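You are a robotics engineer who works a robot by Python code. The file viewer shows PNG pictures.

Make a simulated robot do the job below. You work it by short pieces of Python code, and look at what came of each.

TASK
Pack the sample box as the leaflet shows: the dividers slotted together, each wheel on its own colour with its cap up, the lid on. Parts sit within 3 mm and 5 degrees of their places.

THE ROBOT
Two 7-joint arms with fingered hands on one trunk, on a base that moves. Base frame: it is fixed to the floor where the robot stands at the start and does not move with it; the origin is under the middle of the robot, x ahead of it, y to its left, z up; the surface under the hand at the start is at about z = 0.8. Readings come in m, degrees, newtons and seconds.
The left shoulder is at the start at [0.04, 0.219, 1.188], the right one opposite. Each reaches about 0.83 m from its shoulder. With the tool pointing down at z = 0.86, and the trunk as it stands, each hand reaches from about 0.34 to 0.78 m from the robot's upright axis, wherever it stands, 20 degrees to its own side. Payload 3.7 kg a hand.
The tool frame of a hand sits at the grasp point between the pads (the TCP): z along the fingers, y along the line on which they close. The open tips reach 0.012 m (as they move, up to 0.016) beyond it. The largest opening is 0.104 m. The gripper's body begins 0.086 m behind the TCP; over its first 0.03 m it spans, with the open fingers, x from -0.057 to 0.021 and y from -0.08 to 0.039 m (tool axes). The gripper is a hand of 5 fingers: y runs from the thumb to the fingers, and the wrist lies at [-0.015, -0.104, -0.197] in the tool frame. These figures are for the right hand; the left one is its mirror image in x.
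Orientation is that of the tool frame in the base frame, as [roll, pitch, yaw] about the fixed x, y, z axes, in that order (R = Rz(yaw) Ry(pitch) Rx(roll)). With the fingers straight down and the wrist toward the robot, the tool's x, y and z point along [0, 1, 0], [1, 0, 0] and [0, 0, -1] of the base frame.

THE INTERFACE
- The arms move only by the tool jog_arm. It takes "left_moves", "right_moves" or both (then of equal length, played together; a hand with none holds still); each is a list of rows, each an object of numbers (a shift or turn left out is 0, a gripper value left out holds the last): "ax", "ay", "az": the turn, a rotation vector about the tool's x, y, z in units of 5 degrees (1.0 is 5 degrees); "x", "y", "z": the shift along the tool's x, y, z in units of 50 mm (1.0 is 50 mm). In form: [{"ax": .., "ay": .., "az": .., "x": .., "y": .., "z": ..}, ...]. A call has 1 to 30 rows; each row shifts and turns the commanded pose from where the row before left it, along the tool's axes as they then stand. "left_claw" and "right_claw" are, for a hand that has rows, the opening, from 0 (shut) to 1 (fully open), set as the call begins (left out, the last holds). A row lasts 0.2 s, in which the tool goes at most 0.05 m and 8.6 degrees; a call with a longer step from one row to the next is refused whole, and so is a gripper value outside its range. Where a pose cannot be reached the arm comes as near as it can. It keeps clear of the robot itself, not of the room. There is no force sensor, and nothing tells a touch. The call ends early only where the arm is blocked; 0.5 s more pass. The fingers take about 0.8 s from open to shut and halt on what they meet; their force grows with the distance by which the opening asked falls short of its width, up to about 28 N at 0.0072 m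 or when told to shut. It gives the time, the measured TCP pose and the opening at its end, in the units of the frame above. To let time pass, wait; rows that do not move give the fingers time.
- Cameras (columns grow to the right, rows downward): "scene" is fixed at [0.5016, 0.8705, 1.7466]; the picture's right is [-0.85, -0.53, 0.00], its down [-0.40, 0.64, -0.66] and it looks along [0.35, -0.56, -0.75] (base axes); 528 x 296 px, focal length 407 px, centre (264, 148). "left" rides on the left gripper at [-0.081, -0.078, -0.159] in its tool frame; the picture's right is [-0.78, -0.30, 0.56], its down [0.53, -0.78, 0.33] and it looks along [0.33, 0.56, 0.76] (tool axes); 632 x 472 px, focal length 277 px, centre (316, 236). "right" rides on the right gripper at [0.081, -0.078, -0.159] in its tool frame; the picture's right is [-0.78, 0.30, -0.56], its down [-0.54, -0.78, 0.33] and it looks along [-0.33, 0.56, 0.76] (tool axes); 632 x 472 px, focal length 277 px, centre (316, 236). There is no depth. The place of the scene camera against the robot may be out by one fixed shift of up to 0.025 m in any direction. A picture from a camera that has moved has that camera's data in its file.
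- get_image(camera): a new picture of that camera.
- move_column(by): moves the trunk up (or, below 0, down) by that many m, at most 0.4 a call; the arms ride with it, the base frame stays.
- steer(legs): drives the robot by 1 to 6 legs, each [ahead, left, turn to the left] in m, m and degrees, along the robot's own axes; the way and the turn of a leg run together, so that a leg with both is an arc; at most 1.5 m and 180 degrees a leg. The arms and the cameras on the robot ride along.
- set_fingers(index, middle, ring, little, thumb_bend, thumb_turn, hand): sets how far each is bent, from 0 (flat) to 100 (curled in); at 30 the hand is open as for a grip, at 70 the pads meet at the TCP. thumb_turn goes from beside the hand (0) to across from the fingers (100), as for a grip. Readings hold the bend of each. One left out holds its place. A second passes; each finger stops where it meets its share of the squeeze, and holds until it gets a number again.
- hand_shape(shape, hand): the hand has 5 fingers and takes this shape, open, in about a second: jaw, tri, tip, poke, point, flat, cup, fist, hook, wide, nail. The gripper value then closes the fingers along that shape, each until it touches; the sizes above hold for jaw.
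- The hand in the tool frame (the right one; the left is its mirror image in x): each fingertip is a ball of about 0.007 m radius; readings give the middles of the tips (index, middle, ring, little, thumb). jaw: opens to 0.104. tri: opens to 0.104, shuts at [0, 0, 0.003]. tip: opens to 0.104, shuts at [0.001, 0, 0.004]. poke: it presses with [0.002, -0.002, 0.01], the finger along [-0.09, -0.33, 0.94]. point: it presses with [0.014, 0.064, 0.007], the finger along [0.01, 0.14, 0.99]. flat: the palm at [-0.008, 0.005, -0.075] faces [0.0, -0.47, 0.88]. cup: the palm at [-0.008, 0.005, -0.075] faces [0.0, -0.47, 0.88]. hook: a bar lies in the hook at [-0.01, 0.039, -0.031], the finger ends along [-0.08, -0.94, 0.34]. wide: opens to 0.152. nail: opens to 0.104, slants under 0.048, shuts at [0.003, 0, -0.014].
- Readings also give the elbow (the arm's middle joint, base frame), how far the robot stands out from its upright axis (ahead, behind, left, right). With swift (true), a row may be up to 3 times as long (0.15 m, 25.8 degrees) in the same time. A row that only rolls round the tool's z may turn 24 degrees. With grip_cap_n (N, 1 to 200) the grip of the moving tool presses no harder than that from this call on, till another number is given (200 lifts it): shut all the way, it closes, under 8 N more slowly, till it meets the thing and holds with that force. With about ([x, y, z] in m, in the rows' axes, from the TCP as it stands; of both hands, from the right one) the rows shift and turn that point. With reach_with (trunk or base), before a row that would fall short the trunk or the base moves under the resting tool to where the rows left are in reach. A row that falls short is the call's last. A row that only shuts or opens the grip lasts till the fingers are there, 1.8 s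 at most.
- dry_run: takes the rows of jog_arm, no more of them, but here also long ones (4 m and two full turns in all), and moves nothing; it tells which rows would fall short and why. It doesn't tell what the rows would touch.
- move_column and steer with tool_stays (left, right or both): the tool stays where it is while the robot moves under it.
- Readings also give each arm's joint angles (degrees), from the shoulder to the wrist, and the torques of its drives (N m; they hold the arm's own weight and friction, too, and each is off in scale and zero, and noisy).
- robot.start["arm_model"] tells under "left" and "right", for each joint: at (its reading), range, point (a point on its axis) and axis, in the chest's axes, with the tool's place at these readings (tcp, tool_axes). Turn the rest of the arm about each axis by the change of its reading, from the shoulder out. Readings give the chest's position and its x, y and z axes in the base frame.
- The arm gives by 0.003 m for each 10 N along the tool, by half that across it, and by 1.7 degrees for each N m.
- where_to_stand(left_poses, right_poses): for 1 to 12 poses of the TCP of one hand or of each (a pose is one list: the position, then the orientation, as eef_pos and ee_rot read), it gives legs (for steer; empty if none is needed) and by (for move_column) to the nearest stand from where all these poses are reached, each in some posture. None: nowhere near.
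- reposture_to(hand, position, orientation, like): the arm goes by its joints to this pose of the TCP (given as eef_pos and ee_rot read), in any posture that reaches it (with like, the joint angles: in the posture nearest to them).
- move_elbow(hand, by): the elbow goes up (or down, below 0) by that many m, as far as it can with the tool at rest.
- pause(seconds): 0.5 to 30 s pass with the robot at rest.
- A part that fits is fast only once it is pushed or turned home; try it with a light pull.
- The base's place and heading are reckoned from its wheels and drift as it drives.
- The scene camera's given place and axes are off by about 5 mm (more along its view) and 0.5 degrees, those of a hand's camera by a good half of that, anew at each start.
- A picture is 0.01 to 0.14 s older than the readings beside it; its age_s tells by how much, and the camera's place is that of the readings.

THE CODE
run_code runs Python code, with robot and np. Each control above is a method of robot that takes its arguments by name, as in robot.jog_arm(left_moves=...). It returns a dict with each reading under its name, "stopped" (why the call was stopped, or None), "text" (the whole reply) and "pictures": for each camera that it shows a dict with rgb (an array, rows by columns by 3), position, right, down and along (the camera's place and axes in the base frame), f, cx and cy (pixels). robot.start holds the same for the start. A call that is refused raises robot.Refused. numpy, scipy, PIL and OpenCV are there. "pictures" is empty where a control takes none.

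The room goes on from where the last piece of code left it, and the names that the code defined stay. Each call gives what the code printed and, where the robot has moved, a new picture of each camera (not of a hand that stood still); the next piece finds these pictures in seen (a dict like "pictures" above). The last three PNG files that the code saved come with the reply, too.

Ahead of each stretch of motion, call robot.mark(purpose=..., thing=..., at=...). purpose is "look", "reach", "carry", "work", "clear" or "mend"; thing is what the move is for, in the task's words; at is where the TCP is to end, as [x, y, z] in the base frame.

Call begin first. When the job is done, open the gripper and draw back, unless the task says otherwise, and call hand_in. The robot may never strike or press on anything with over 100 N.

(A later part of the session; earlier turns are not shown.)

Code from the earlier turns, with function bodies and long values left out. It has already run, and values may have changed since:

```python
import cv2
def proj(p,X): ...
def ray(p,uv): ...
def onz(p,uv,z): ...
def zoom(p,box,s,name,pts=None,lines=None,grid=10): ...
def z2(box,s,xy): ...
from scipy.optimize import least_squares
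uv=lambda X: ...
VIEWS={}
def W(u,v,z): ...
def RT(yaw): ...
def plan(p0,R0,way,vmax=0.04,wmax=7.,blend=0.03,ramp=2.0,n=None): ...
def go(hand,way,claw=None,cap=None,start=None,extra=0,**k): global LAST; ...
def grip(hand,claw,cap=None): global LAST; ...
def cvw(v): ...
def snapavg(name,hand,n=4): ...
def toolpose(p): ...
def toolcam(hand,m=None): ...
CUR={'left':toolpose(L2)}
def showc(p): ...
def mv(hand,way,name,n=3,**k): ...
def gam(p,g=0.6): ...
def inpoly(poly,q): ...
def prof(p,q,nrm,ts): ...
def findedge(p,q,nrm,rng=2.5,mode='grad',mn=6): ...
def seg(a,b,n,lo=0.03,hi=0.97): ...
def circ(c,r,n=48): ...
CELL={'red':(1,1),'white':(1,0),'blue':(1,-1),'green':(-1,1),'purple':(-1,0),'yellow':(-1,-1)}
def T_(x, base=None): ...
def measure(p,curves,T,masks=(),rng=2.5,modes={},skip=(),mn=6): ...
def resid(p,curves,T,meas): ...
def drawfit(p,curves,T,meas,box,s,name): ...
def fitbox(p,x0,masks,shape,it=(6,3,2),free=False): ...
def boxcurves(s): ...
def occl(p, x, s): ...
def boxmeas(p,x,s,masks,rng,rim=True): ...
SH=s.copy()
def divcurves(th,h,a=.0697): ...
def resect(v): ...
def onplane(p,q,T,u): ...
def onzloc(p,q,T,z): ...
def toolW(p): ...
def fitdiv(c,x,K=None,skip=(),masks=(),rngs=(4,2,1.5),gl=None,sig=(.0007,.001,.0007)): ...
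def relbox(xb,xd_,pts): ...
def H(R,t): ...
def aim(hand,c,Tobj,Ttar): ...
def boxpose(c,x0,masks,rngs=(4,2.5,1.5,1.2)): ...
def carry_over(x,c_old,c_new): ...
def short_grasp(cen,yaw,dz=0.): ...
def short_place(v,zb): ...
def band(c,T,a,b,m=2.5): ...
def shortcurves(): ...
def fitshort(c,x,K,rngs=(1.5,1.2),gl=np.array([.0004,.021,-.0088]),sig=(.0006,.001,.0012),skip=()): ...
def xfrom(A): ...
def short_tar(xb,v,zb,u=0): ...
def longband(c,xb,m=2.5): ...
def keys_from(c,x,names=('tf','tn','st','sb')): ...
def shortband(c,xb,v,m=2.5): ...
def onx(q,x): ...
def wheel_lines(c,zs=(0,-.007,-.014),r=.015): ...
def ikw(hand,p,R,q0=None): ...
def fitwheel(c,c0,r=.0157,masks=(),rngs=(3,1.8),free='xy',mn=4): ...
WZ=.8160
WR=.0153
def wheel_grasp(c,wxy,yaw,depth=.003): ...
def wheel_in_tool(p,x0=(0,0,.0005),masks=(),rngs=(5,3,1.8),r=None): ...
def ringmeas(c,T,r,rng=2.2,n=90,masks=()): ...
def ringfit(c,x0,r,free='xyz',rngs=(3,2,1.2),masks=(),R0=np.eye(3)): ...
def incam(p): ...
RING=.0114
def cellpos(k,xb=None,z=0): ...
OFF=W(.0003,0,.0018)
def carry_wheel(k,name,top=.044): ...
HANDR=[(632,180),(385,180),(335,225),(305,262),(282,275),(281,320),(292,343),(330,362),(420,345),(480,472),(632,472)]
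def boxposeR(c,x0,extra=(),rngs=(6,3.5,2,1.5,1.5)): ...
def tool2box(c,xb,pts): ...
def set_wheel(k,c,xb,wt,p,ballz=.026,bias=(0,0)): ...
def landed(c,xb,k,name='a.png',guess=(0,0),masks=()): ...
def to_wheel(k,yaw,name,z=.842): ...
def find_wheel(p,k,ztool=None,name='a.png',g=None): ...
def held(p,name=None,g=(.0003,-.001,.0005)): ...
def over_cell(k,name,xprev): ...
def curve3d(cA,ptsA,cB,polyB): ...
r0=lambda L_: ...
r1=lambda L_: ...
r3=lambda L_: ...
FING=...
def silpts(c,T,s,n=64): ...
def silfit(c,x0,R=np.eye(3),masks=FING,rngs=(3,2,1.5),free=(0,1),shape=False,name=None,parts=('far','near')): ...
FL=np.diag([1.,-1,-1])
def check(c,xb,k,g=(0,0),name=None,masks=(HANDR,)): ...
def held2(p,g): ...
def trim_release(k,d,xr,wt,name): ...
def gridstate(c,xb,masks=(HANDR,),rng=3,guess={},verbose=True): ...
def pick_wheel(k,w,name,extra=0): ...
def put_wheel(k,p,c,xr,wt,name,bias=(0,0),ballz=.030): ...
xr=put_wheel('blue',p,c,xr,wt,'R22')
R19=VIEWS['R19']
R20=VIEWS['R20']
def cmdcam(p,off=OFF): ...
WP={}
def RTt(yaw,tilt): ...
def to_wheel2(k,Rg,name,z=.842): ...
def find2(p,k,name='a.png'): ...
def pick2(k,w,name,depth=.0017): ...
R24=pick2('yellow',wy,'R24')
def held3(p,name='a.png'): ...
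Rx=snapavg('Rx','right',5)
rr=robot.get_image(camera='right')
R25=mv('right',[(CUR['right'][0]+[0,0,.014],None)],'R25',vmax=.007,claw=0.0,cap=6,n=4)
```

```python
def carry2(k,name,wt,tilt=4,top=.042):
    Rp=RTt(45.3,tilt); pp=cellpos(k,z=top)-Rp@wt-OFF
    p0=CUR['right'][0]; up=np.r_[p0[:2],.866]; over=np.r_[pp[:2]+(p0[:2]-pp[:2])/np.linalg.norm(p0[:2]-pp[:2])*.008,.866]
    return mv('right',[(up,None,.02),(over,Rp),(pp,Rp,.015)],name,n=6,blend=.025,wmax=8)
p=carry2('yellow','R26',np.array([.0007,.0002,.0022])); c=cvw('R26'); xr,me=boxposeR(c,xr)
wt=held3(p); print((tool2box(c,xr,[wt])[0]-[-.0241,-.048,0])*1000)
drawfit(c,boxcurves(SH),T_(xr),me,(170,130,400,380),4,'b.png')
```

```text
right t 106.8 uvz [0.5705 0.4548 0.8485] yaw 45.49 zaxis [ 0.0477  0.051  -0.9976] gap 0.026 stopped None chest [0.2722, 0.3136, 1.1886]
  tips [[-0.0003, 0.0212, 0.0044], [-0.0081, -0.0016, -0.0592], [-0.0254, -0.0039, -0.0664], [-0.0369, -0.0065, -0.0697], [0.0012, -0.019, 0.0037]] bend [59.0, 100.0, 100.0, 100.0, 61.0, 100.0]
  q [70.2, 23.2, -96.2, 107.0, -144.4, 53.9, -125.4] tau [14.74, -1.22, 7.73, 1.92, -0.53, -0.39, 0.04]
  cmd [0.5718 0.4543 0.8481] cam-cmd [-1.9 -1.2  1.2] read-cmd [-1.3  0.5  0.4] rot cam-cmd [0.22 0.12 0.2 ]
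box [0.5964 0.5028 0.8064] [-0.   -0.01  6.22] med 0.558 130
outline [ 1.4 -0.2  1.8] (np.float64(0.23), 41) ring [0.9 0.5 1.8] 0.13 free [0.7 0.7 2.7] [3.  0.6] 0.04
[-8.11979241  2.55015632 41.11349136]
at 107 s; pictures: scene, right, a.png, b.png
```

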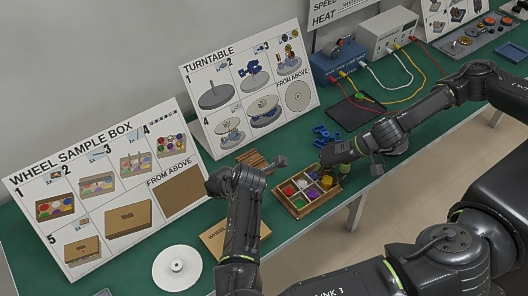

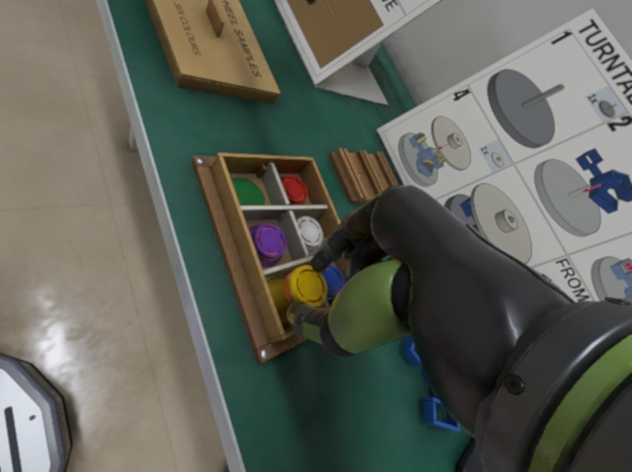

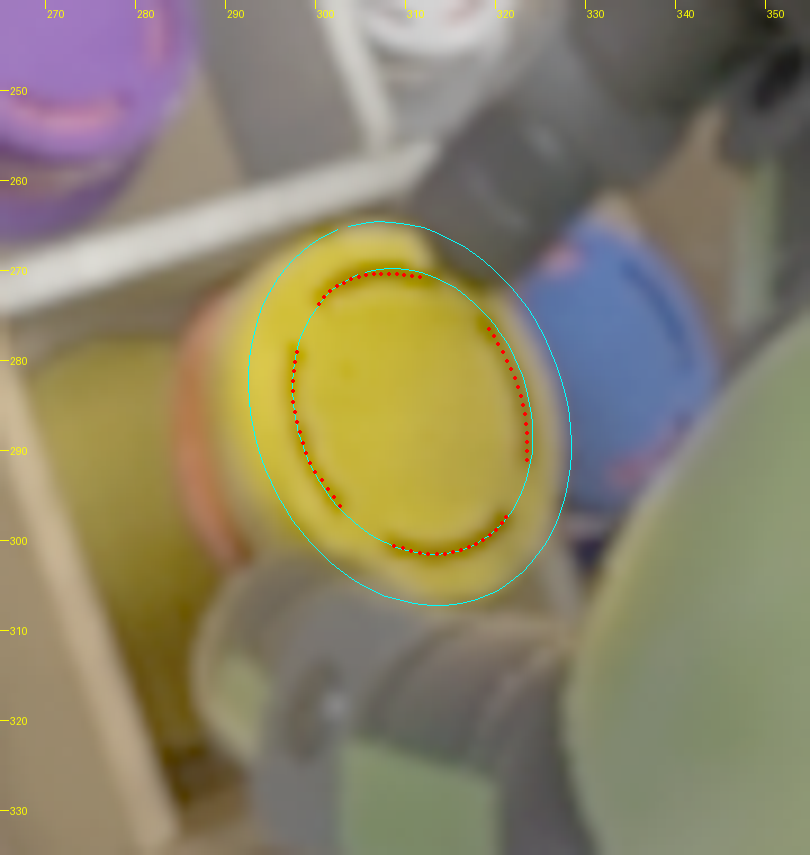

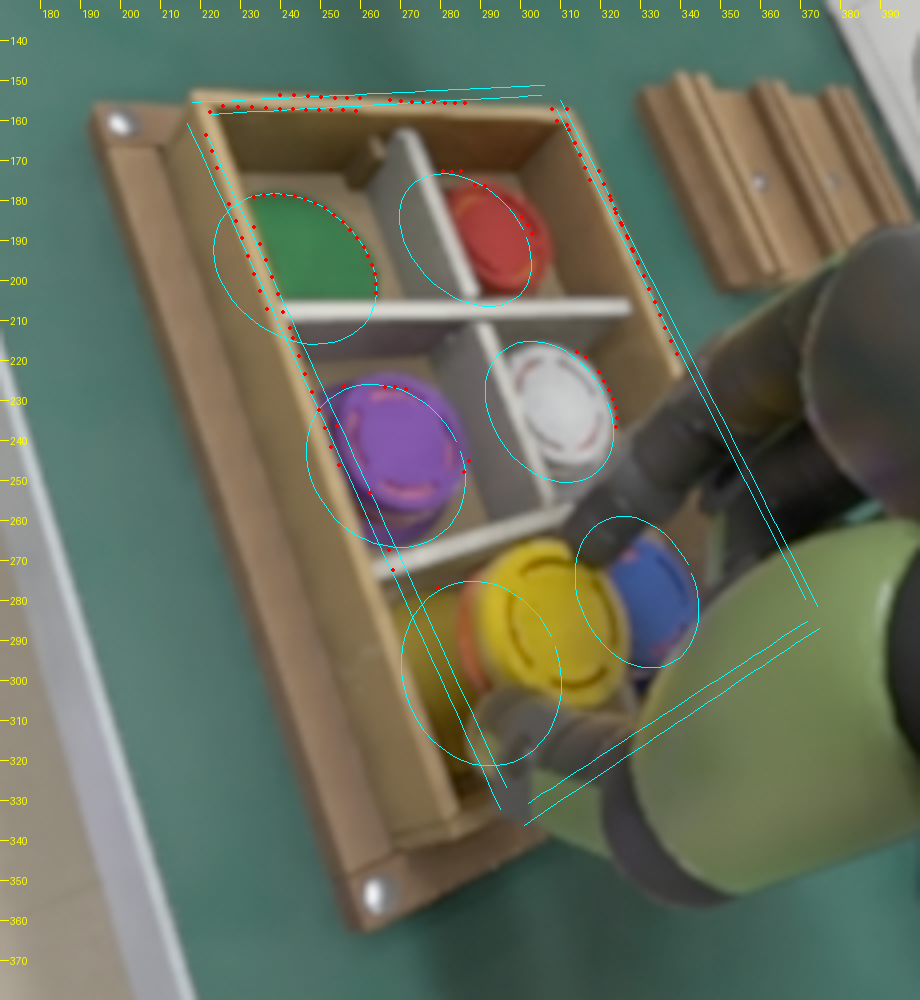

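```python
FULL=['white','purple','red','blue']
def wheelmask(c,xb,k,m=.004):
    R,t=T_(xb); i,j=CELL[k]; X=np.concatenate([circ([i*.0241,j*.048,z],.0154+m,24)[0] for z in(0,.012)])@R.T+t
    return cv2.convexHull(proj(c,X).astype(np.float32))[:,0]
def stripmeas(c,Xa,Xb,masks,rng):
    X=(Xa+Xb)/2; q=proj(c,X); tg=np.gradient(q,axis=0); tg/=np.linalg.norm(tg,axis=1,keepdims=True); nr=np.stack([tg[:,1],-tg[:,0]],1)
    hw=np.abs(((proj(c,Xa)-proj(c,Xb))*nr).sum(1))/2; ts=np.arange(-16,16.01,.1); pr=prof(c,q,nr,ts)[...,:2].mean(-1); I=[];E=[]
    bad=np.zeros(len(q),bool)
    for m in masks: bad|=inpoly(m,q)
    for i in range(len(q)):
        if bad[i] or not(6<q[i,0]<c['rgb'].shape[1]-6 and 6<q[i,1]<c['rgb'].shape[0]-6): continue
        g=np.gradient(pr[i]); k=int(round(hw[i]*10)); w=int(rng*10); cc=np.arange(160-w,160+w+1); sc=np.minimum(g[cc-k],-g[cc+k])+.5*(g[cc-k]-g[cc+k]); j=sc.argmax()
        if 0<j<len(cc)-1 and min(g[cc[j]-k],-g[cc[j]+k])>.25: I.append(i);E.append(q[i]+ts[cc[j]]*nr[i])
    I=np.array(I,int); return I,np.array(E).reshape(-1,2),nr[I]
def boxposeR(c,x0,extra=(),hand=None):
    hand=HANDR if hand is None else hand
    x=np.r_[x0[:3],0,0,np.radians(.55)]; C=boxcurves(SH); Cs={s:((C['o'+s][0]+C['i'+s][0])/2,C['o'+s][1]) for s in('far','near','left','right')}; pri=x.copy()
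    for rng in(6,3,2):
        R,t=T_(x); me={s:stripmeas(c,C['o'+s][0]@R.T+t,C['i'+s][0]@R.T+t,[hand]+list(extra),rng) for s in Cs}; me={k:v for k,v in me.items() if len(v[0])}
        o=least_squares(lambda y:np.r_[resid(c,Cs,T_(y),me),y[3:5]/.0005,(y[5]-pri[5])/.002,(y[:3]-pri[:3])/.002],x,loss='soft_l1',f_scale=.5,x_scale=.001); x=o.x
    for rng in(1.3,1.2):
        gm=[longband(c,x),shortband(c,x,-.0245,3),shortband(c,x,.024,5)]+[wheelmask(c,x,k) for k in FULL]
        me=boxmeas(c,x,SH,[hand]+list(extra),rng)
        for k in CELL:
            if k in me:
                i,e,n=me[k]; ok=np.ones(len(i),bool)
                for g in gm: ok&=~inpoly(g,e)
                me[k]=(i[ok],e[ok],n[ok])
        o=least_squares(lambda y:np.r_[resid(c,C,T_(y),me),y[3:5]/.0007],x,loss='soft_l1',f_scale=.3,x_scale=.001); x=o.x
    print('box',uv(x[:3]),np.round(uv(np.degrees(x[3:])),2),'med',np.median(np.abs(o.fun)).round(3),len(o.fun)); return x,me
X0R=np.r_[W(.594,.5017,.8042),0,0,.0095]
xr,me=boxposeR(c,X0R); wt=np.array([.0008,.0005,.0024]); print((tool2box(c,xr,[wt])[0]-[-.0241,-.048,0])*1000)
drawfit(c,boxcurves(SH),T_(xr),me,(170,130,400,380),4,'b.png')
```

```text
box [0.5938 0.5015 0.8045] [-0.    0.01  0.53] med 0.339 200
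[-0.32661635  0.91852125 42.41193145]
at 107 s; pictures: b.png
```

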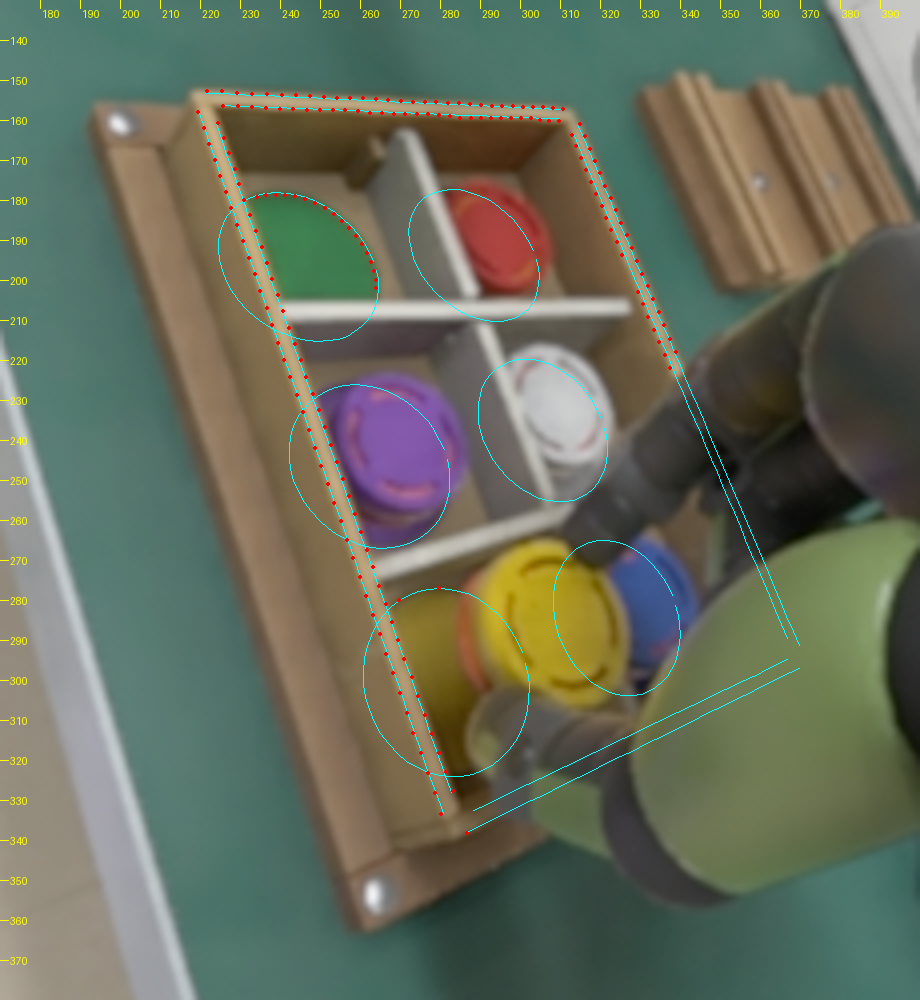

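```python
gridstate(c,xr,rng=3,guess=dict(left=(.0236,-.08),right=(-.0247,.025)))
def put3(k,c,xr,wt,name,top=.0327,bias=(0,0),claw=.325):
    i,j=CELL[k]; b=tool2box(c,xr,[wt])[0]; Rb,tb=T_(xr); d=np.array([i*.0241+bias[0],j*.048+bias[1],top])-b; print('step',np.round(d*1000,1)); p0=CUR['right'][0]
    mv('right',[(p0+Rb@(d*[1,1,.35]),None),(p0+Rb@d,None)],None,vmax=.008,blend=.003)
    p2=snapavg(name+'a','right',4); c2=cvw(name+'a'); xb,_=boxposeR(c2,xr); held3(p2,'b.png')
    off=(tool2box(c2,xb,[wt])[0]-[i*.0241,j*.048,0]); print('before release',np.round(off*1000,2))
    if np.hypot(*(off[:2]-bias))>.0012: print('NOT RELEASED'); return xb
    robot.mark(purpose='clear',thing=k+' wheel',at=(CUR['right'][0]+[0,0,.035]).tolist())
    grip('right',claw); FULL.append(k)
    snapavg(name,'right',5); c3=cvw(name); xb,_=boxposeR(c3,xb); check(c3,xb,k,name='a.png',masks=[FING[1]]); gridstate(c3,xb,rng=4,guess=dict(left=(.0236,-.08),right=(-.0247,.025))); return xb
xr=put3('yellow',c,xr,wt,'R27',bias=(-.0002,0))
```

```text
left centre 23.61 mm  angle -4.34 deg  n 50 span -43..43 med 0.13
right centre -24.63 mm  angle 1.21 deg  n 24 span -43..-3 med 0.07
long centre -0.10 mm  angle 0.20 deg  n 37 span -21..66 med 0.11
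step [ 0.1 -0.9 -9.7]
right t 107.7 uvz [0.5705 0.4534 0.8382] yaw 45.43 zaxis [ 0.0552  0.046  -0.9974] gap 0.026 stopped None chest [0.2722, 0.3137, 1.1886]
  tips [[-0.0003, 0.0212, 0.0044], [-0.0081, -0.0016, -0.0592], [-0.0254, -0.0039, -0.0664], [-0.0369, -0.0065, -0.0697], [0.0012, -0.019, 0.0037]] bend [59.0, 100.0, 100.0, 100.0, 61.0, 100.0]
  q [69.2, 23.0, -96.7, 106.2, -146.0, 53.4, -125.3] tau [14.85, -1.2, 7.59, 2.11, -0.55, -0.44, 0.02]
box [0.594  0.5005 0.8027] [-0.    0.01  0.53] med 0.367 195
outline [1.4 0.1 1.8] (np.float64(0.35), 41) ring [1.3 0.  1.8] 0.2 free [0.7 0.7 2.7] [2.6 0.7] 0.07
before release [ 0.34 -0.06 32.69]
right t 108.8 uvz [0.5714 0.4538 0.8385] yaw 45.43 zaxis [ 0.0552  0.046  -0.9974] gap 0.0294 stopped None chest [0.2723, 0.3137, 1.1886]
  tips [[0.0006, 0.0233, 0.0043], [-0.0081, -0.0016, -0.0592], [-0.0254, -0.0039, -0.0664], [-0.0369, -0.0065, -0.0697], [0.0003, -0.0213, 0.0037]] bend [57.0, 100.0, 100.0, 100.0, 60.0, 100.0]
  q [69.2, 23.0, -96.7, 106.2, -145.9, 53.4, -125.3] tau [14.66, -1.09, 6.84, 2.23, -0.14, -0.25, -0.04]
box [0.5947 0.5004 0.804 ] [-0.    0.    0.55] med 0.35 190
yellow ring [0.59 0.53] 0.06 53 edge [0.22 0.39] 0.16 52
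left centre 23.80 mm  angle -4.34 deg  n 50 span -43..43 med 0.09
right centre -24.59 mm  angle 1.29 deg  n 22 span -43..-6 med 0.07
long centre -0.00 mm  angle 0.05 deg  n 36 span -19..66 med 0.09
at 109 s; pictures: scene, right, b.png, a.png
```

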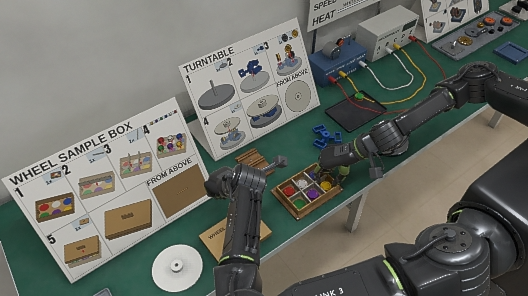

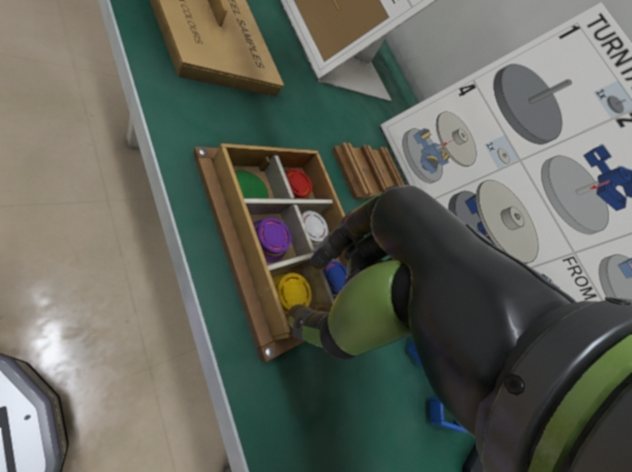

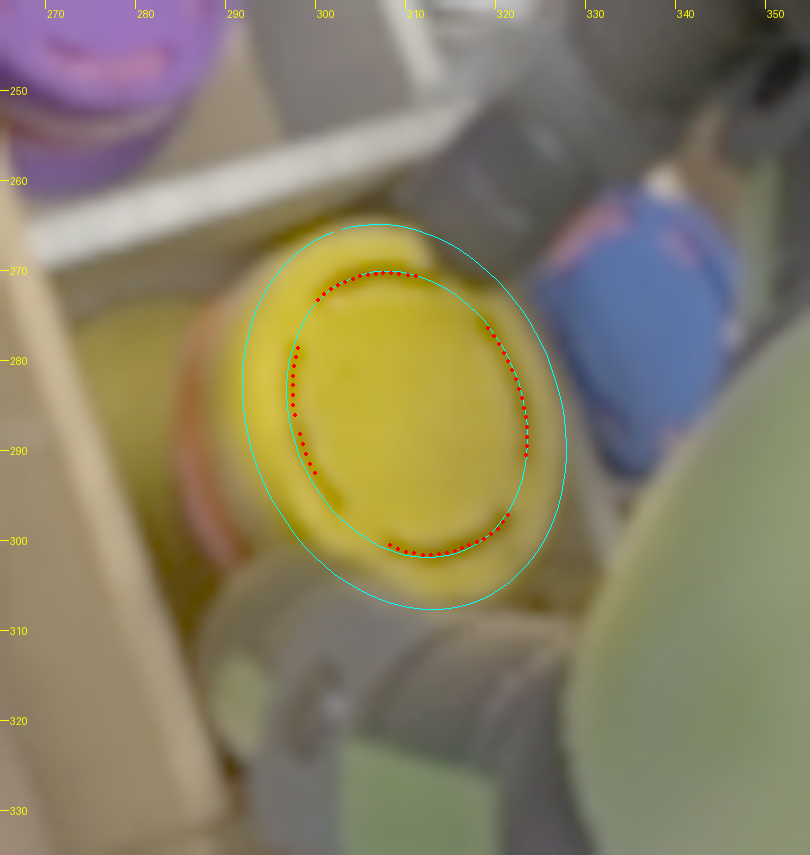

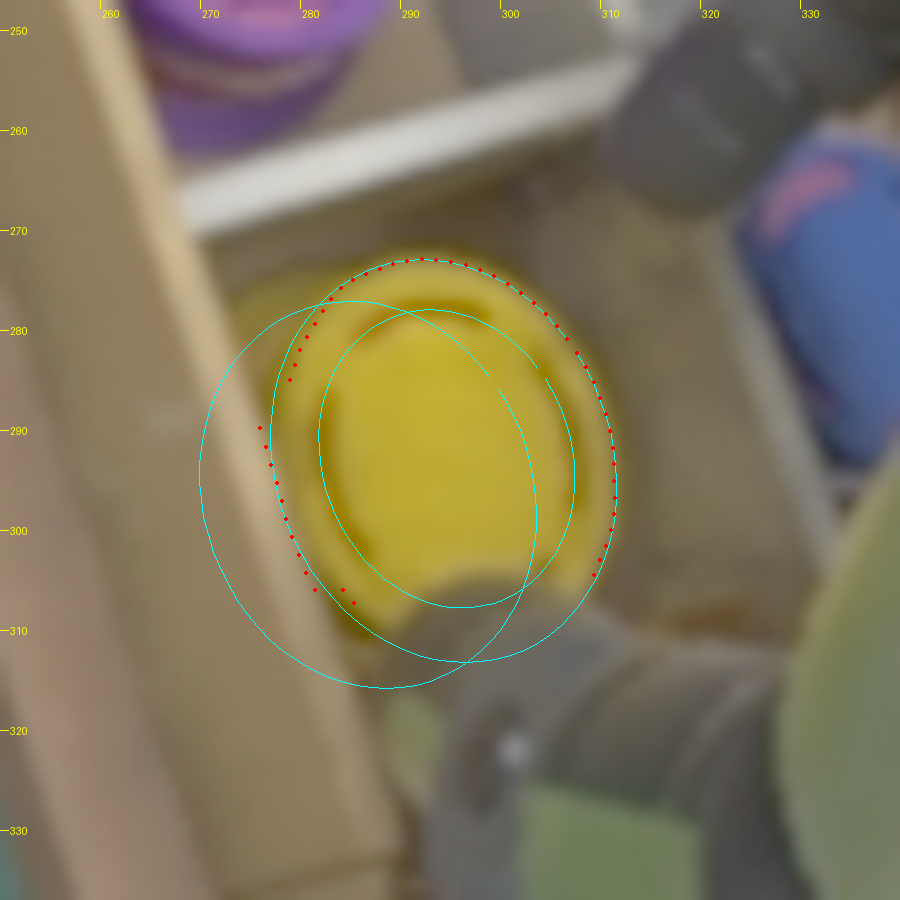

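```python
Rg=RT(-75); w=WP['green']; pg=np.r_[w[:2],0]+W(.0003,0,.842); p0=CUR['right'][0]
way=[(np.r_[p0[:2],.870],None,.02),(np.r_[pg[:2]+(p0[:2]-pg[:2])/np.linalg.norm(p0[:2]-pg[:2])*.008,.870],Rg),(pg,Rg,.02)]
rows=plan(*CUR['right'],way+[(pg+W(.004,0,-.028),None)],blend=.025,wmax=8); print(len(rows))
dr=robot.dry_run(right_moves=rows)['text']; print(dr)
if 'every row is in reach' in dr:
    R28=to_wheel2('green',Rg,'R28'); wg=find2(R28,'green')
```

```text
21
every row is in reach
right fingertips at the last pose, as now bent (base frame): [[0.779, -0.211, 0.811], [0.774, -0.184, 0.874], [0.757, -0.18, 0.881], [0.746, -0.177, 0.885], [0.784, -0.166, 0.812]]
right t 113.0 uvz [0.7923 0.1094 0.8407] yaw -74.9 zaxis [ 0.0012  0.0021 -1.    ] gap 0.0326 stopped None chest [0.274, 0.3135, 1.1878]
  tips [[-0.0004, 0.0233, 0.0048], [-0.0082, -0.0045, -0.047], [-0.0257, -0.0072, -0.0563], [-0.0359, -0.0079, -0.0624], [0.0006, -0.0252, 0.0031]] bend [57.0, 93.0, 95.0, 96.0, 57.0, 100.0]
  q [71.9, 16.4, -79.4, 40.0, -141.9, 87.3, -76.7] tau [19.94, 0.12, 4.43, 1.41, -0.76, 0.13, 0.02]
  cmd [0.7928 0.1095 0.842 ] cam-cmd [ 0.4  0.2 -0.5] read-cmd [-0.5 -0.1 -1.3] rot cam-cmd [ 0.04 -0.11  0.12]
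green outline [0.7936 0.1081 0.816 ] (np.float64(0.14), 35) ring [0.7935 0.1076 0.816 ] 0.08 free z [0.7927 0.1065 0.8139] 0.07
at 113 s; pictures: scene, right, a.png
```

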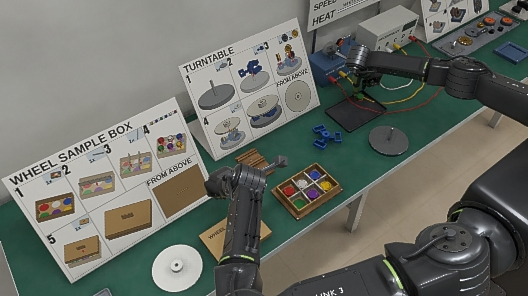

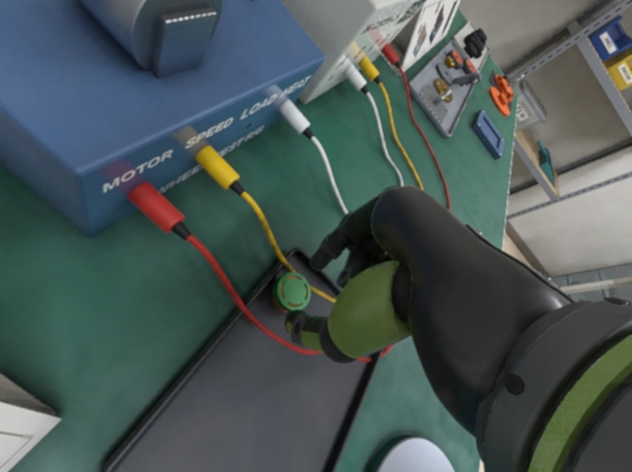

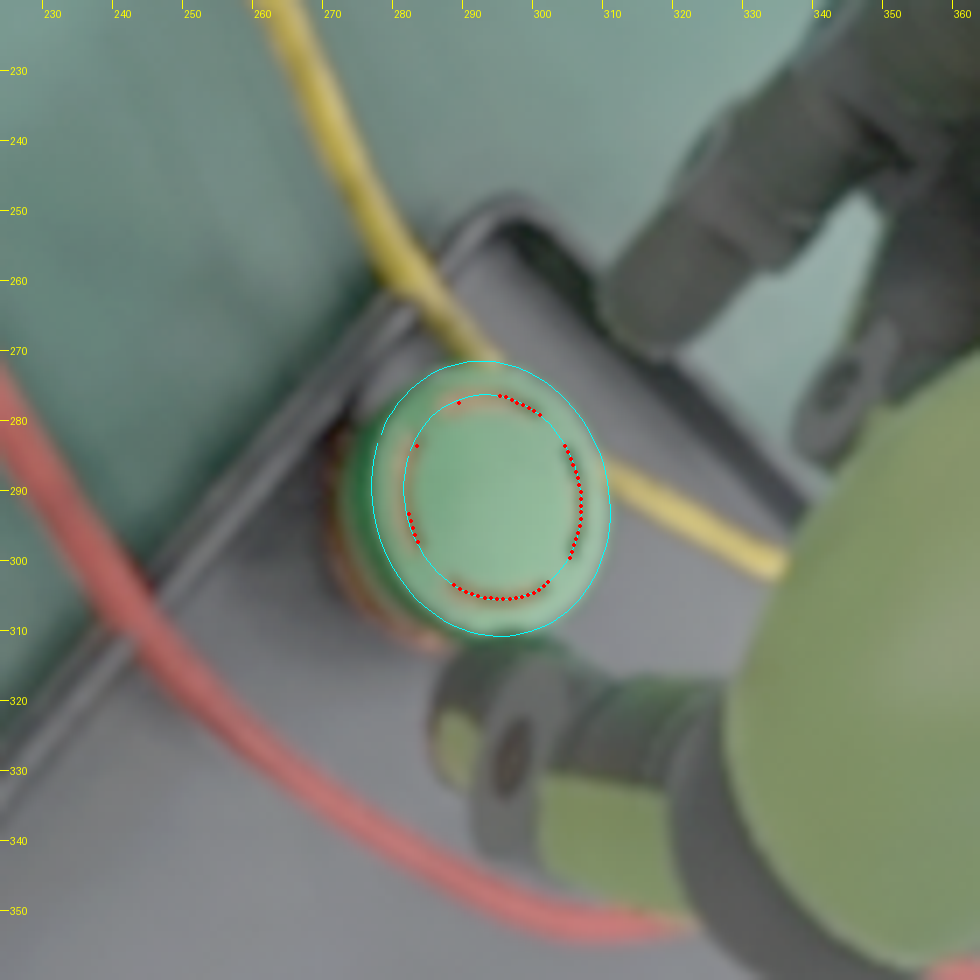

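```python
OFFg=W(0,0,-.0007); ck=cmdcam(R28,OFFg)
s_=silfit(ck,np.r_[wg[:2],WZ],np.eye(3),masks=FING[1:],rngs=(4,2,1.5)); print(uv(s_[0]),s_[1:])
s3=silfit(ck,s_[0],np.eye(3),masks=FING[1:],rngs=(1.5,1.5),free=(0,1,2),name='a.png'); print('free',uv(s3[0]),s3[1:])
x,me,e=ringfit(ck,s_[0],RING,'xy',rngs=(2,1.2)); print(uv(x[:3]),e)
for nm,p_ in(('R19',R19),):
    k_=cmdcam(p_); s=silfit(k_,WP['green'],np.eye(3),masks=[],rngs=(3,2,1.5)); s2=silfit(k_,s[0],np.eye(3),masks=[],rngs=(1.5,1.5),free=(0,1,2)); print(nm,uv(s[0]),uv(s2[0]))
    print('corner',uv(onz(k_,z2((175,170),7,(915,300)),.8095)))
print('corner now',uv(onz(ck,(297,250),.8095)))
```

```text
[0.7942 0.1094 0.816 ] (np.float64(0.15), 37)
free [0.7936 0.1086 0.8144] (np.float64(0.07), 38)
[0.7942 0.109  0.816 ] 0.184349265037067
R19 [0.7928 0.1091 0.816 ] [0.7926 0.1095 0.8167]
corner [0.8137 0.0766 0.8095]
corner now [0.8118 0.0767 0.8095]
at 113 s; pictures: a.png
```

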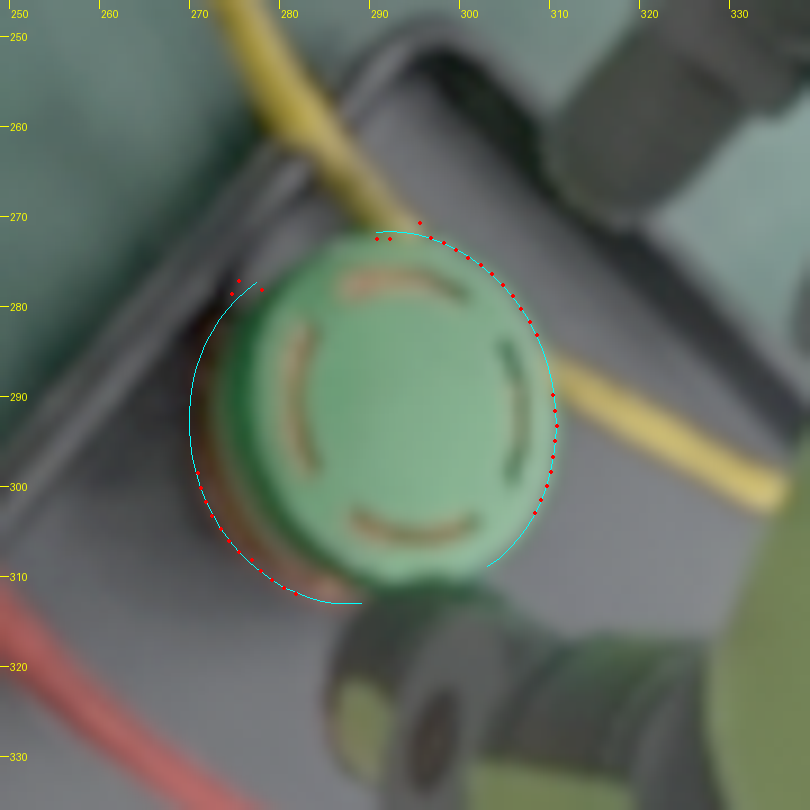

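```python
R=CUR['right'][1]; pg=W(.7939,.1090,.8127)-R@[.0002,-.0006,.0035]-OFFg; p0=CUR['right'][0]
mv('right',[(np.r_[pg[:2],p0[2]-.008],None,.008),(pg,None)],None,claw=.36,vmax=.011,blend=.004)
grip('right',0.0,cap=6)
R29=snapavg('R29','right',4); print(silfit(incam(R29),[0,-.001,.0007],FL,name='a.png'),silfit(incam(R29),[0,-.001,.0007],FL,free=(0,1,2))); held(R29)
```

```text
right t 114.3 uvz [0.7932 0.1091 0.8177] yaw -74.8 zaxis [ 1.7e-03  5.0e-04 -1.0e+00] gap 0.036 stopped None chest [0.2741, 0.3136, 1.1878]
  tips [[-0.0003, 0.0247, 0.0036], [-0.0082, -0.0045, -0.047], [-0.0257, -0.0072, -0.0563], [-0.0359, -0.0079, -0.0624], [-0.0003, -0.0273, 0.0031]] bend [55.0, 93.0, 95.0, 96.0, 56.0, 100.0]
  q [70.3, 14.3, -80.1, 35.3, -142.2, 83.6, -76.9] tau [19.53, -0.09, 3.96, 1.11, -0.71, 0.14, 0.04]
right t 115.4 uvz [0.7931 0.1092 0.8177] yaw -74.8 zaxis [ 3.4e-03  9.0e-04 -1.0e+00] gap 0.025 stopped None chest [0.274, 0.3136, 1.1878]
  tips [[-0.0002, 0.0199, 0.004], [-0.0082, -0.0035, -0.0524], [-0.0248, -0.0066, -0.0597], [-0.036, -0.0077, -0.0646], [-0.0004, -0.0211, 0.0036]] bend [60.0, 96.0, 98.0, 99.0, 60.0, 100.0]
  q [70.3, 14.3, -80.0, 35.3, -142.2, 83.6, -76.8] tau [19.9, 0.21, 4.13, 1.11, -0.65, 0.2, -0.01]
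(array([-0.00082425, -0.00018326,  0.0007    ]), np.float64(0.34), 28) (array([-0.00732136,  0.00470026,  0.01497631]), np.float64(0.17), 39)
held [-0.7 -1.3  0.5] 0.28 46 free z [ 1.3 -3.5 -3.5] 0.19 tilt [4.6 0.7] tips mid [-0.3 -0.6  3.8]
at 115 s; pictures: scene, right, a.png
```

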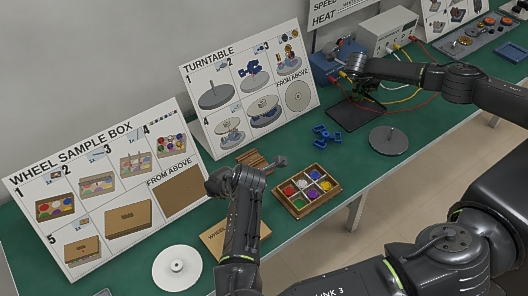

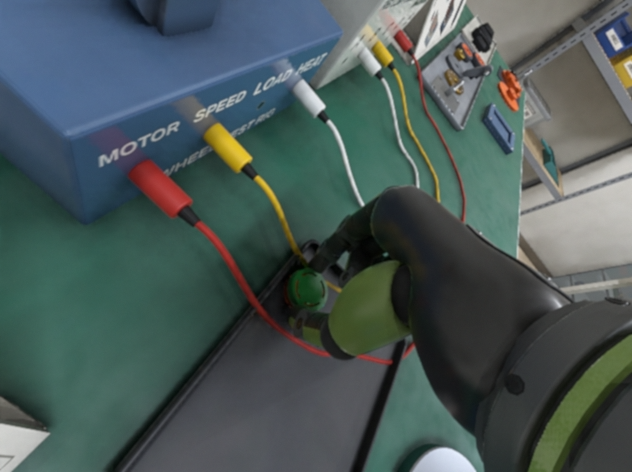

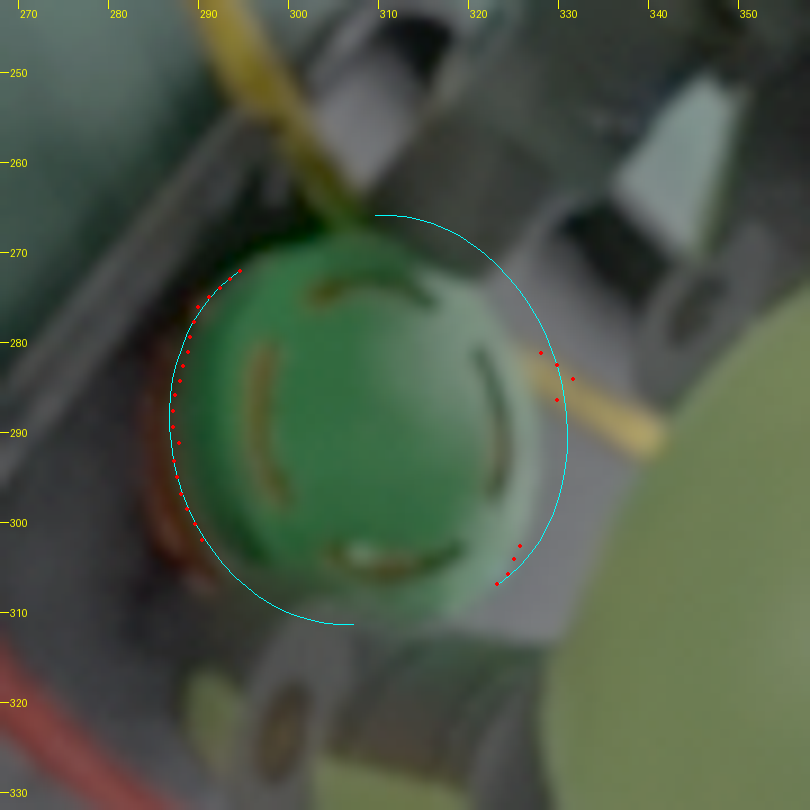

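```python
c=incam(R29); o_,d_=ray(c,(310.2,289.3))
for z in(.0005,.0015,.0025,.0035): print(np.round((o_+d_*(z-o_[2])/d_[2])*1000,1))
a,me,e=ringfit(c,o_+d_*(.002-o_[2])/d_[2],RING,'xyz',rngs=(1.5,1.2,1.0)); print(np.round(a*1000,1),e,len(me['w'][0]))
drawfit(gam(c,.7),dict(w=circ([0,0,0],RING,90),e=circ([0,0,0],WR,90),b=circ([0,0,.0114],WR,90)),(np.eye(3),a[:3]),me,(265,245,355,335),9,'a.png')
```

```text
[ 1.4 -3.1  0.5]
[ 0.8 -2.7  1.5]
[ 0.3 -2.2  2.5]
[-0.2 -1.7  3.5]
[-0.3 -1.5  3.5 11.4  0.   0. ] 0.09502499301219082 56
at 115 s; pictures: a.png
```

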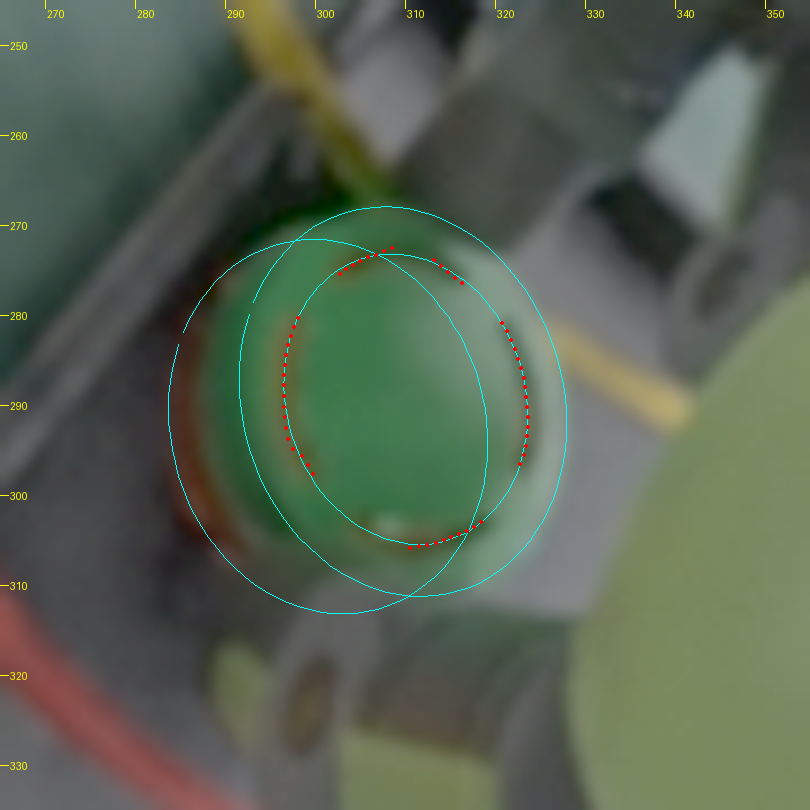

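```python
robot.mark(purpose='mend',thing='green wheel',at=(CUR['right'][0]+[0,0,-.002]).tolist())
R=CUR['right'][1]
go('right',[(CUR['right'][0]+R@[-.0002,-.0007,.0022],None)],start=CUR['right'],claw=.35,vmax=.001,ramp=1); CUR['right']=(CUR['right'][0]+R@[-.0002,-.0007,.0022],R)
grip('right',0.0,cap=6)
R30=snapavg('R30','right',4); c=incam(R30)
a,me,e=ringfit(c,[0,-.001,.0013],RING,'xy',rngs=(2.5,1.5)); a,me,e=ringfit(c,a[:3],RING,'xyz',rngs=(1.2,1.0)); print(np.round(a*1000,1),e,len(me['w'][0]))
drawfit(gam(c,.7),dict(w=circ([0,0,0],RING,90),e=circ([0,0,0],WR,90),b=circ([0,0,.0114],WR,90)),(np.eye(3),a[:3]),me,(265,245,355,335),9,'a.png')
```

```text
right t 117.3 uvz [0.7945 0.1086 0.8168] yaw -74.8 zaxis [ 0.0029  0.0026 -1.    ] gap 0.0376 stopped None chest [0.2739, 0.3137, 1.1878]
  tips [[0.0005, 0.0253, 0.0041], [-0.009, -0.004, -0.0467], [-0.0249, -0.0069, -0.0547], [-0.0365, -0.0086, -0.0623], [-0.0001, -0.0272, 0.0027]] bend [56.0, 93.0, 95.0, 96.0, 56.0, 100.0]
  q [70.2, 13.8, -80.1, 34.0, -142.2, 82.9, -77.2] tau [20.06, -0.3, 3.97, 0.84, -0.66, 0.13, -0.05]
right t 118.6 uvz [0.7946 0.1082 0.8167] yaw -74.9 zaxis [ 3.8e-03 -8.0e-04 -1.0e+00] gap 0.0284 stopped None chest [0.274, 0.3136, 1.1878]
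  tips [[0.0006, 0.021, 0.0037], [-0.0088, -0.0045, -0.0522], [-0.0246, -0.0067, -0.0601], [-0.0351, -0.008, -0.0659], [0.0, -0.0197, 0.0025]] bend [59.0, 96.0, 98.0, 99.0, 60.0, 100.0]
  q [70.2, 13.8, -80.1, 34.0, -142.2, 82.9, -77.2] tau [19.46, -0.03, 3.85, 1.05, -0.7, 0.2, 0.02]
[ 0.7 -1.6 -1.1 11.4  0.   0. ] 0.16046042311804357 50
at 119 s; pictures: scene, right, a.png
```

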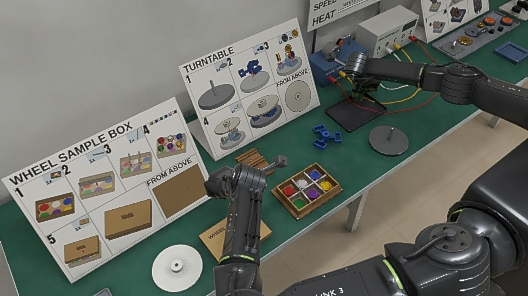

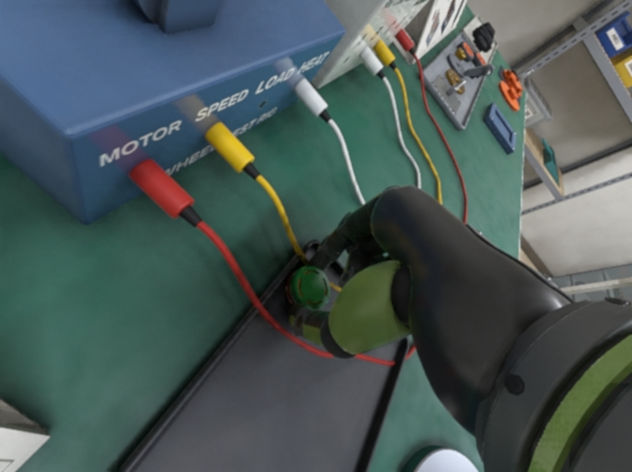

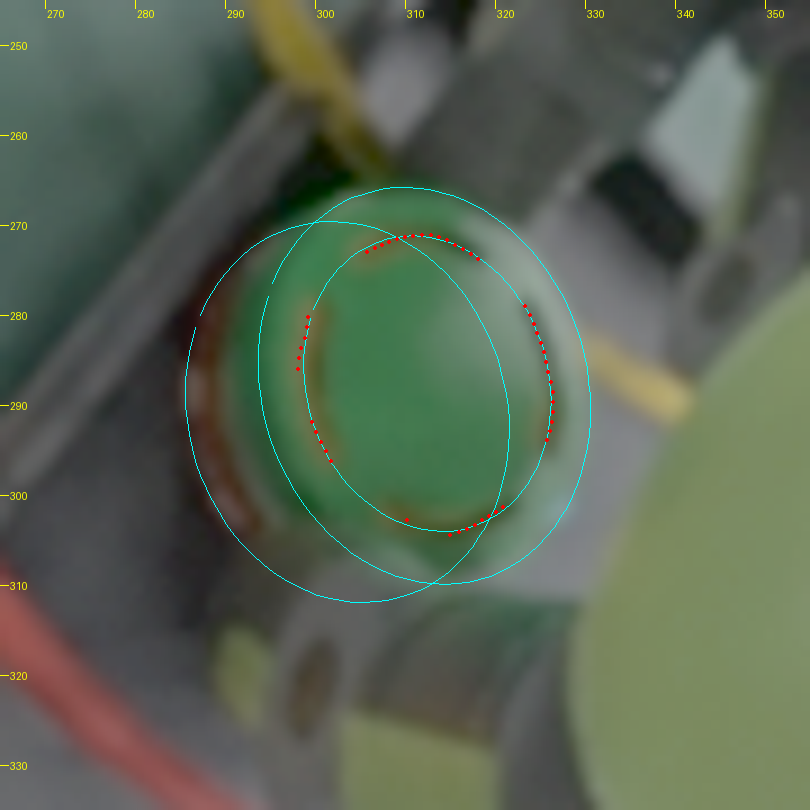

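```python
R31=carry_wheel('green','R31',top=.044); c=cvw('R31'); xr,me=boxposeR(c,X0R)
w1=silfit(incam(R31),[-.0003,-.0007,.001],FL,name='a.png'); print(w1); w2,w3=held(R31,g=w1[0])
wt=(w1[0]+w2)/2; print((tool2box(c,xr,[wt])[0]-[-.0241,.048,0])*1000)
gs=gridstate(c,xr,rng=3,guess=dict(left=(.0236,-.08),right=(-.0247,.025)))
drawfit(c,boxcurves(SH),T_(xr),me,(220,220,450,472),4,'b.png')
```

```text
right t 123.2 uvz [0.5702 0.5511 0.8493] yaw 45.5 zaxis [-0.0012 -0.0012 -1.    ] gap 0.0284 stopped None chest [0.2742, 0.314, 1.1861]
  tips [[0.0006, 0.021, 0.0037], [-0.0089, -0.0022, -0.0589], [-0.0248, -0.0048, -0.0649], [-0.0364, -0.0057, -0.0701], [0.0, -0.0197, 0.0025]] bend [59.0, 100.0, 100.0, 100.0, 60.0, 100.0]
  q [71.2, 4.0, -94.9, 90.3, -137.8, 58.9, -126.9] tau [15.3, -2.68, 7.51, 1.77, -0.56, -0.36, 0.01]
  cmd [0.5715 0.5515 0.8483] cam-cmd [-1.7 -1.1 -1. ] read-cmd [-1.3 -0.4  1. ] rot cam-cmd [-0.04  0.16  0.17]
box [0.5933 0.5019 0.8025] [0.   0.   0.66] med 0.255 184
(array([-2.35890632e-04, -8.22517890e-05,  1.00000000e-03]), np.float64(0.17), 42)
held [-0.7  0.   1. ] 0.08 66 free z [ 0.2 -0.8 -0.6] 0.17 tilt [-0.6 -3.1] tips mid [0.3 0.7 3.1]
[ 1.38882843  0.398979   43.77123665]
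right centre -24.60 mm  angle 1.43 deg  n 45 span -43..34 med 0.07
long centre 0.22 mm  angle 0.14 deg  n 21 span -66..-15 med 0.09
at 123 s; pictures: scene, right, a.png, b.png
```

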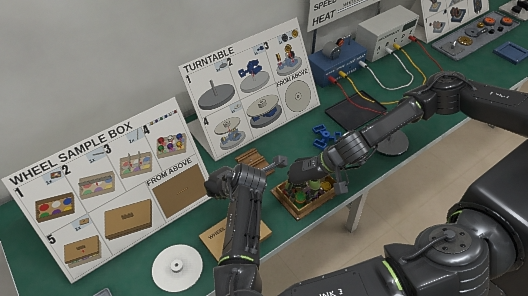

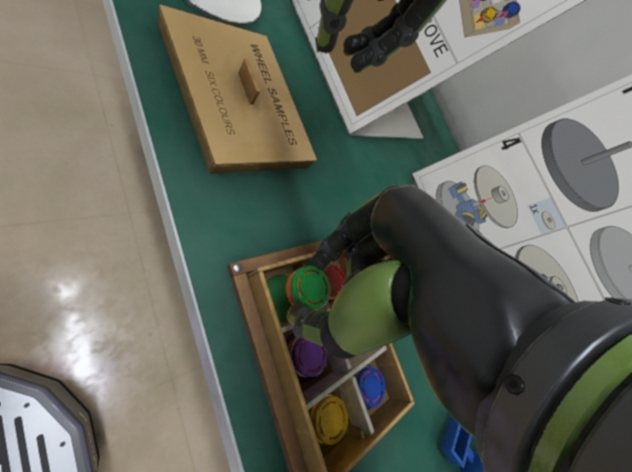

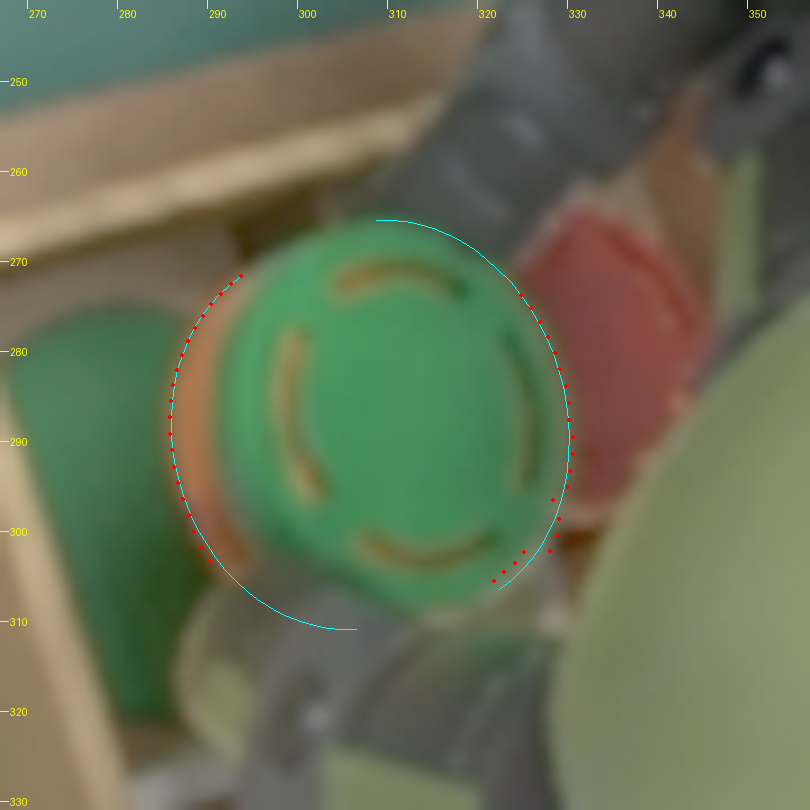

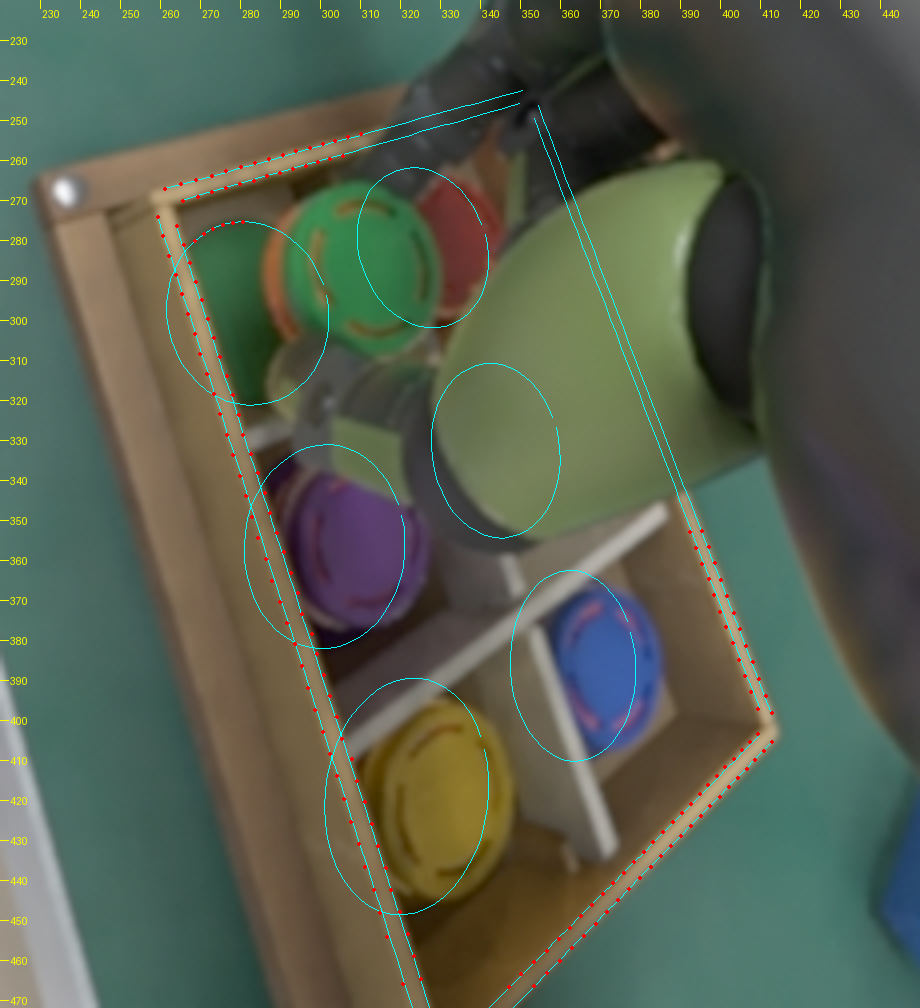

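```python
robot.mark(purpose='carry',thing='green wheel',at=(CUR['right'][0]-[0,0,.011]).tolist())
xr=put3('green',c,xr,wt,'R32',top=.033)
```

```text
step [ -1.4  -0.4 -10.8]
right t 124.0 uvz [0.5695 0.5513 0.8381] yaw 45.4 zaxis [-0. -0. -1.] gap 0.0282 stopped None chest [0.2727, 0.3142, 1.1882]
  tips [[0.0006, 0.021, 0.0037], [-0.0089, -0.0022, -0.0589], [-0.0248, -0.0048, -0.0649], [-0.0364, -0.0057, -0.0701], [0.0, -0.0197, 0.0025]] bend [59.0, 100.0, 100.0, 100.0, 60.0, 100.0]
  q [69.1, 4.1, -94.5, 89.8, -139.8, 58.6, -127.4] tau [15.04, -3.07, 6.94, 2.08, -0.23, -0.33, 0.01]
box [0.5945 0.5006 0.8046] [0.   0.   0.74] med 0.256 150
outline [-0.6  0.3  1.8] (np.float64(0.2), 36) ring [-0.8  0.3  1.8] 0.28 free [-0.7  0.2  1.3] [-1.1 -3.3] 0.13
before release [-3.700e-01 -1.000e-02  3.329e+01]
right t 124.8 uvz [0.5695 0.5516 0.838 ] yaw 45.4 zaxis [-0. -0. -1.] gap 0.0327 stopped None chest [0.2729, 0.3143, 1.1882]
  tips [[0.0002, 0.024, 0.0034], [-0.0089, -0.0022, -0.0589], [-0.0248, -0.0048, -0.0649], [-0.0364, -0.0057, -0.0701], [0.0003, -0.0212, 0.0019]] bend [57.0, 100.0, 100.0, 100.0, 58.0, 100.0]
  q [69.1, 4.1, -94.6, 89.8, -139.8, 58.6, -127.4] tau [14.65, -2.74, 7.02, 2.51, -0.18, -0.31, -0.02]
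box [0.5944 0.5007 0.805 ] [ 0.   -0.    0.73] med 0.288 145
green ring [-0.81 -1.33] 0.09 18 edge [-0.05 -0.71] 0.27 15
right centre -24.59 mm  angle 1.35 deg  n 46 span -43..36 med 0.06
long centre 0.22 mm  angle 0.14 deg  n 22 span -66..-15 med 0.08
at 125 s; pictures: scene, right, b.png, a.png
```

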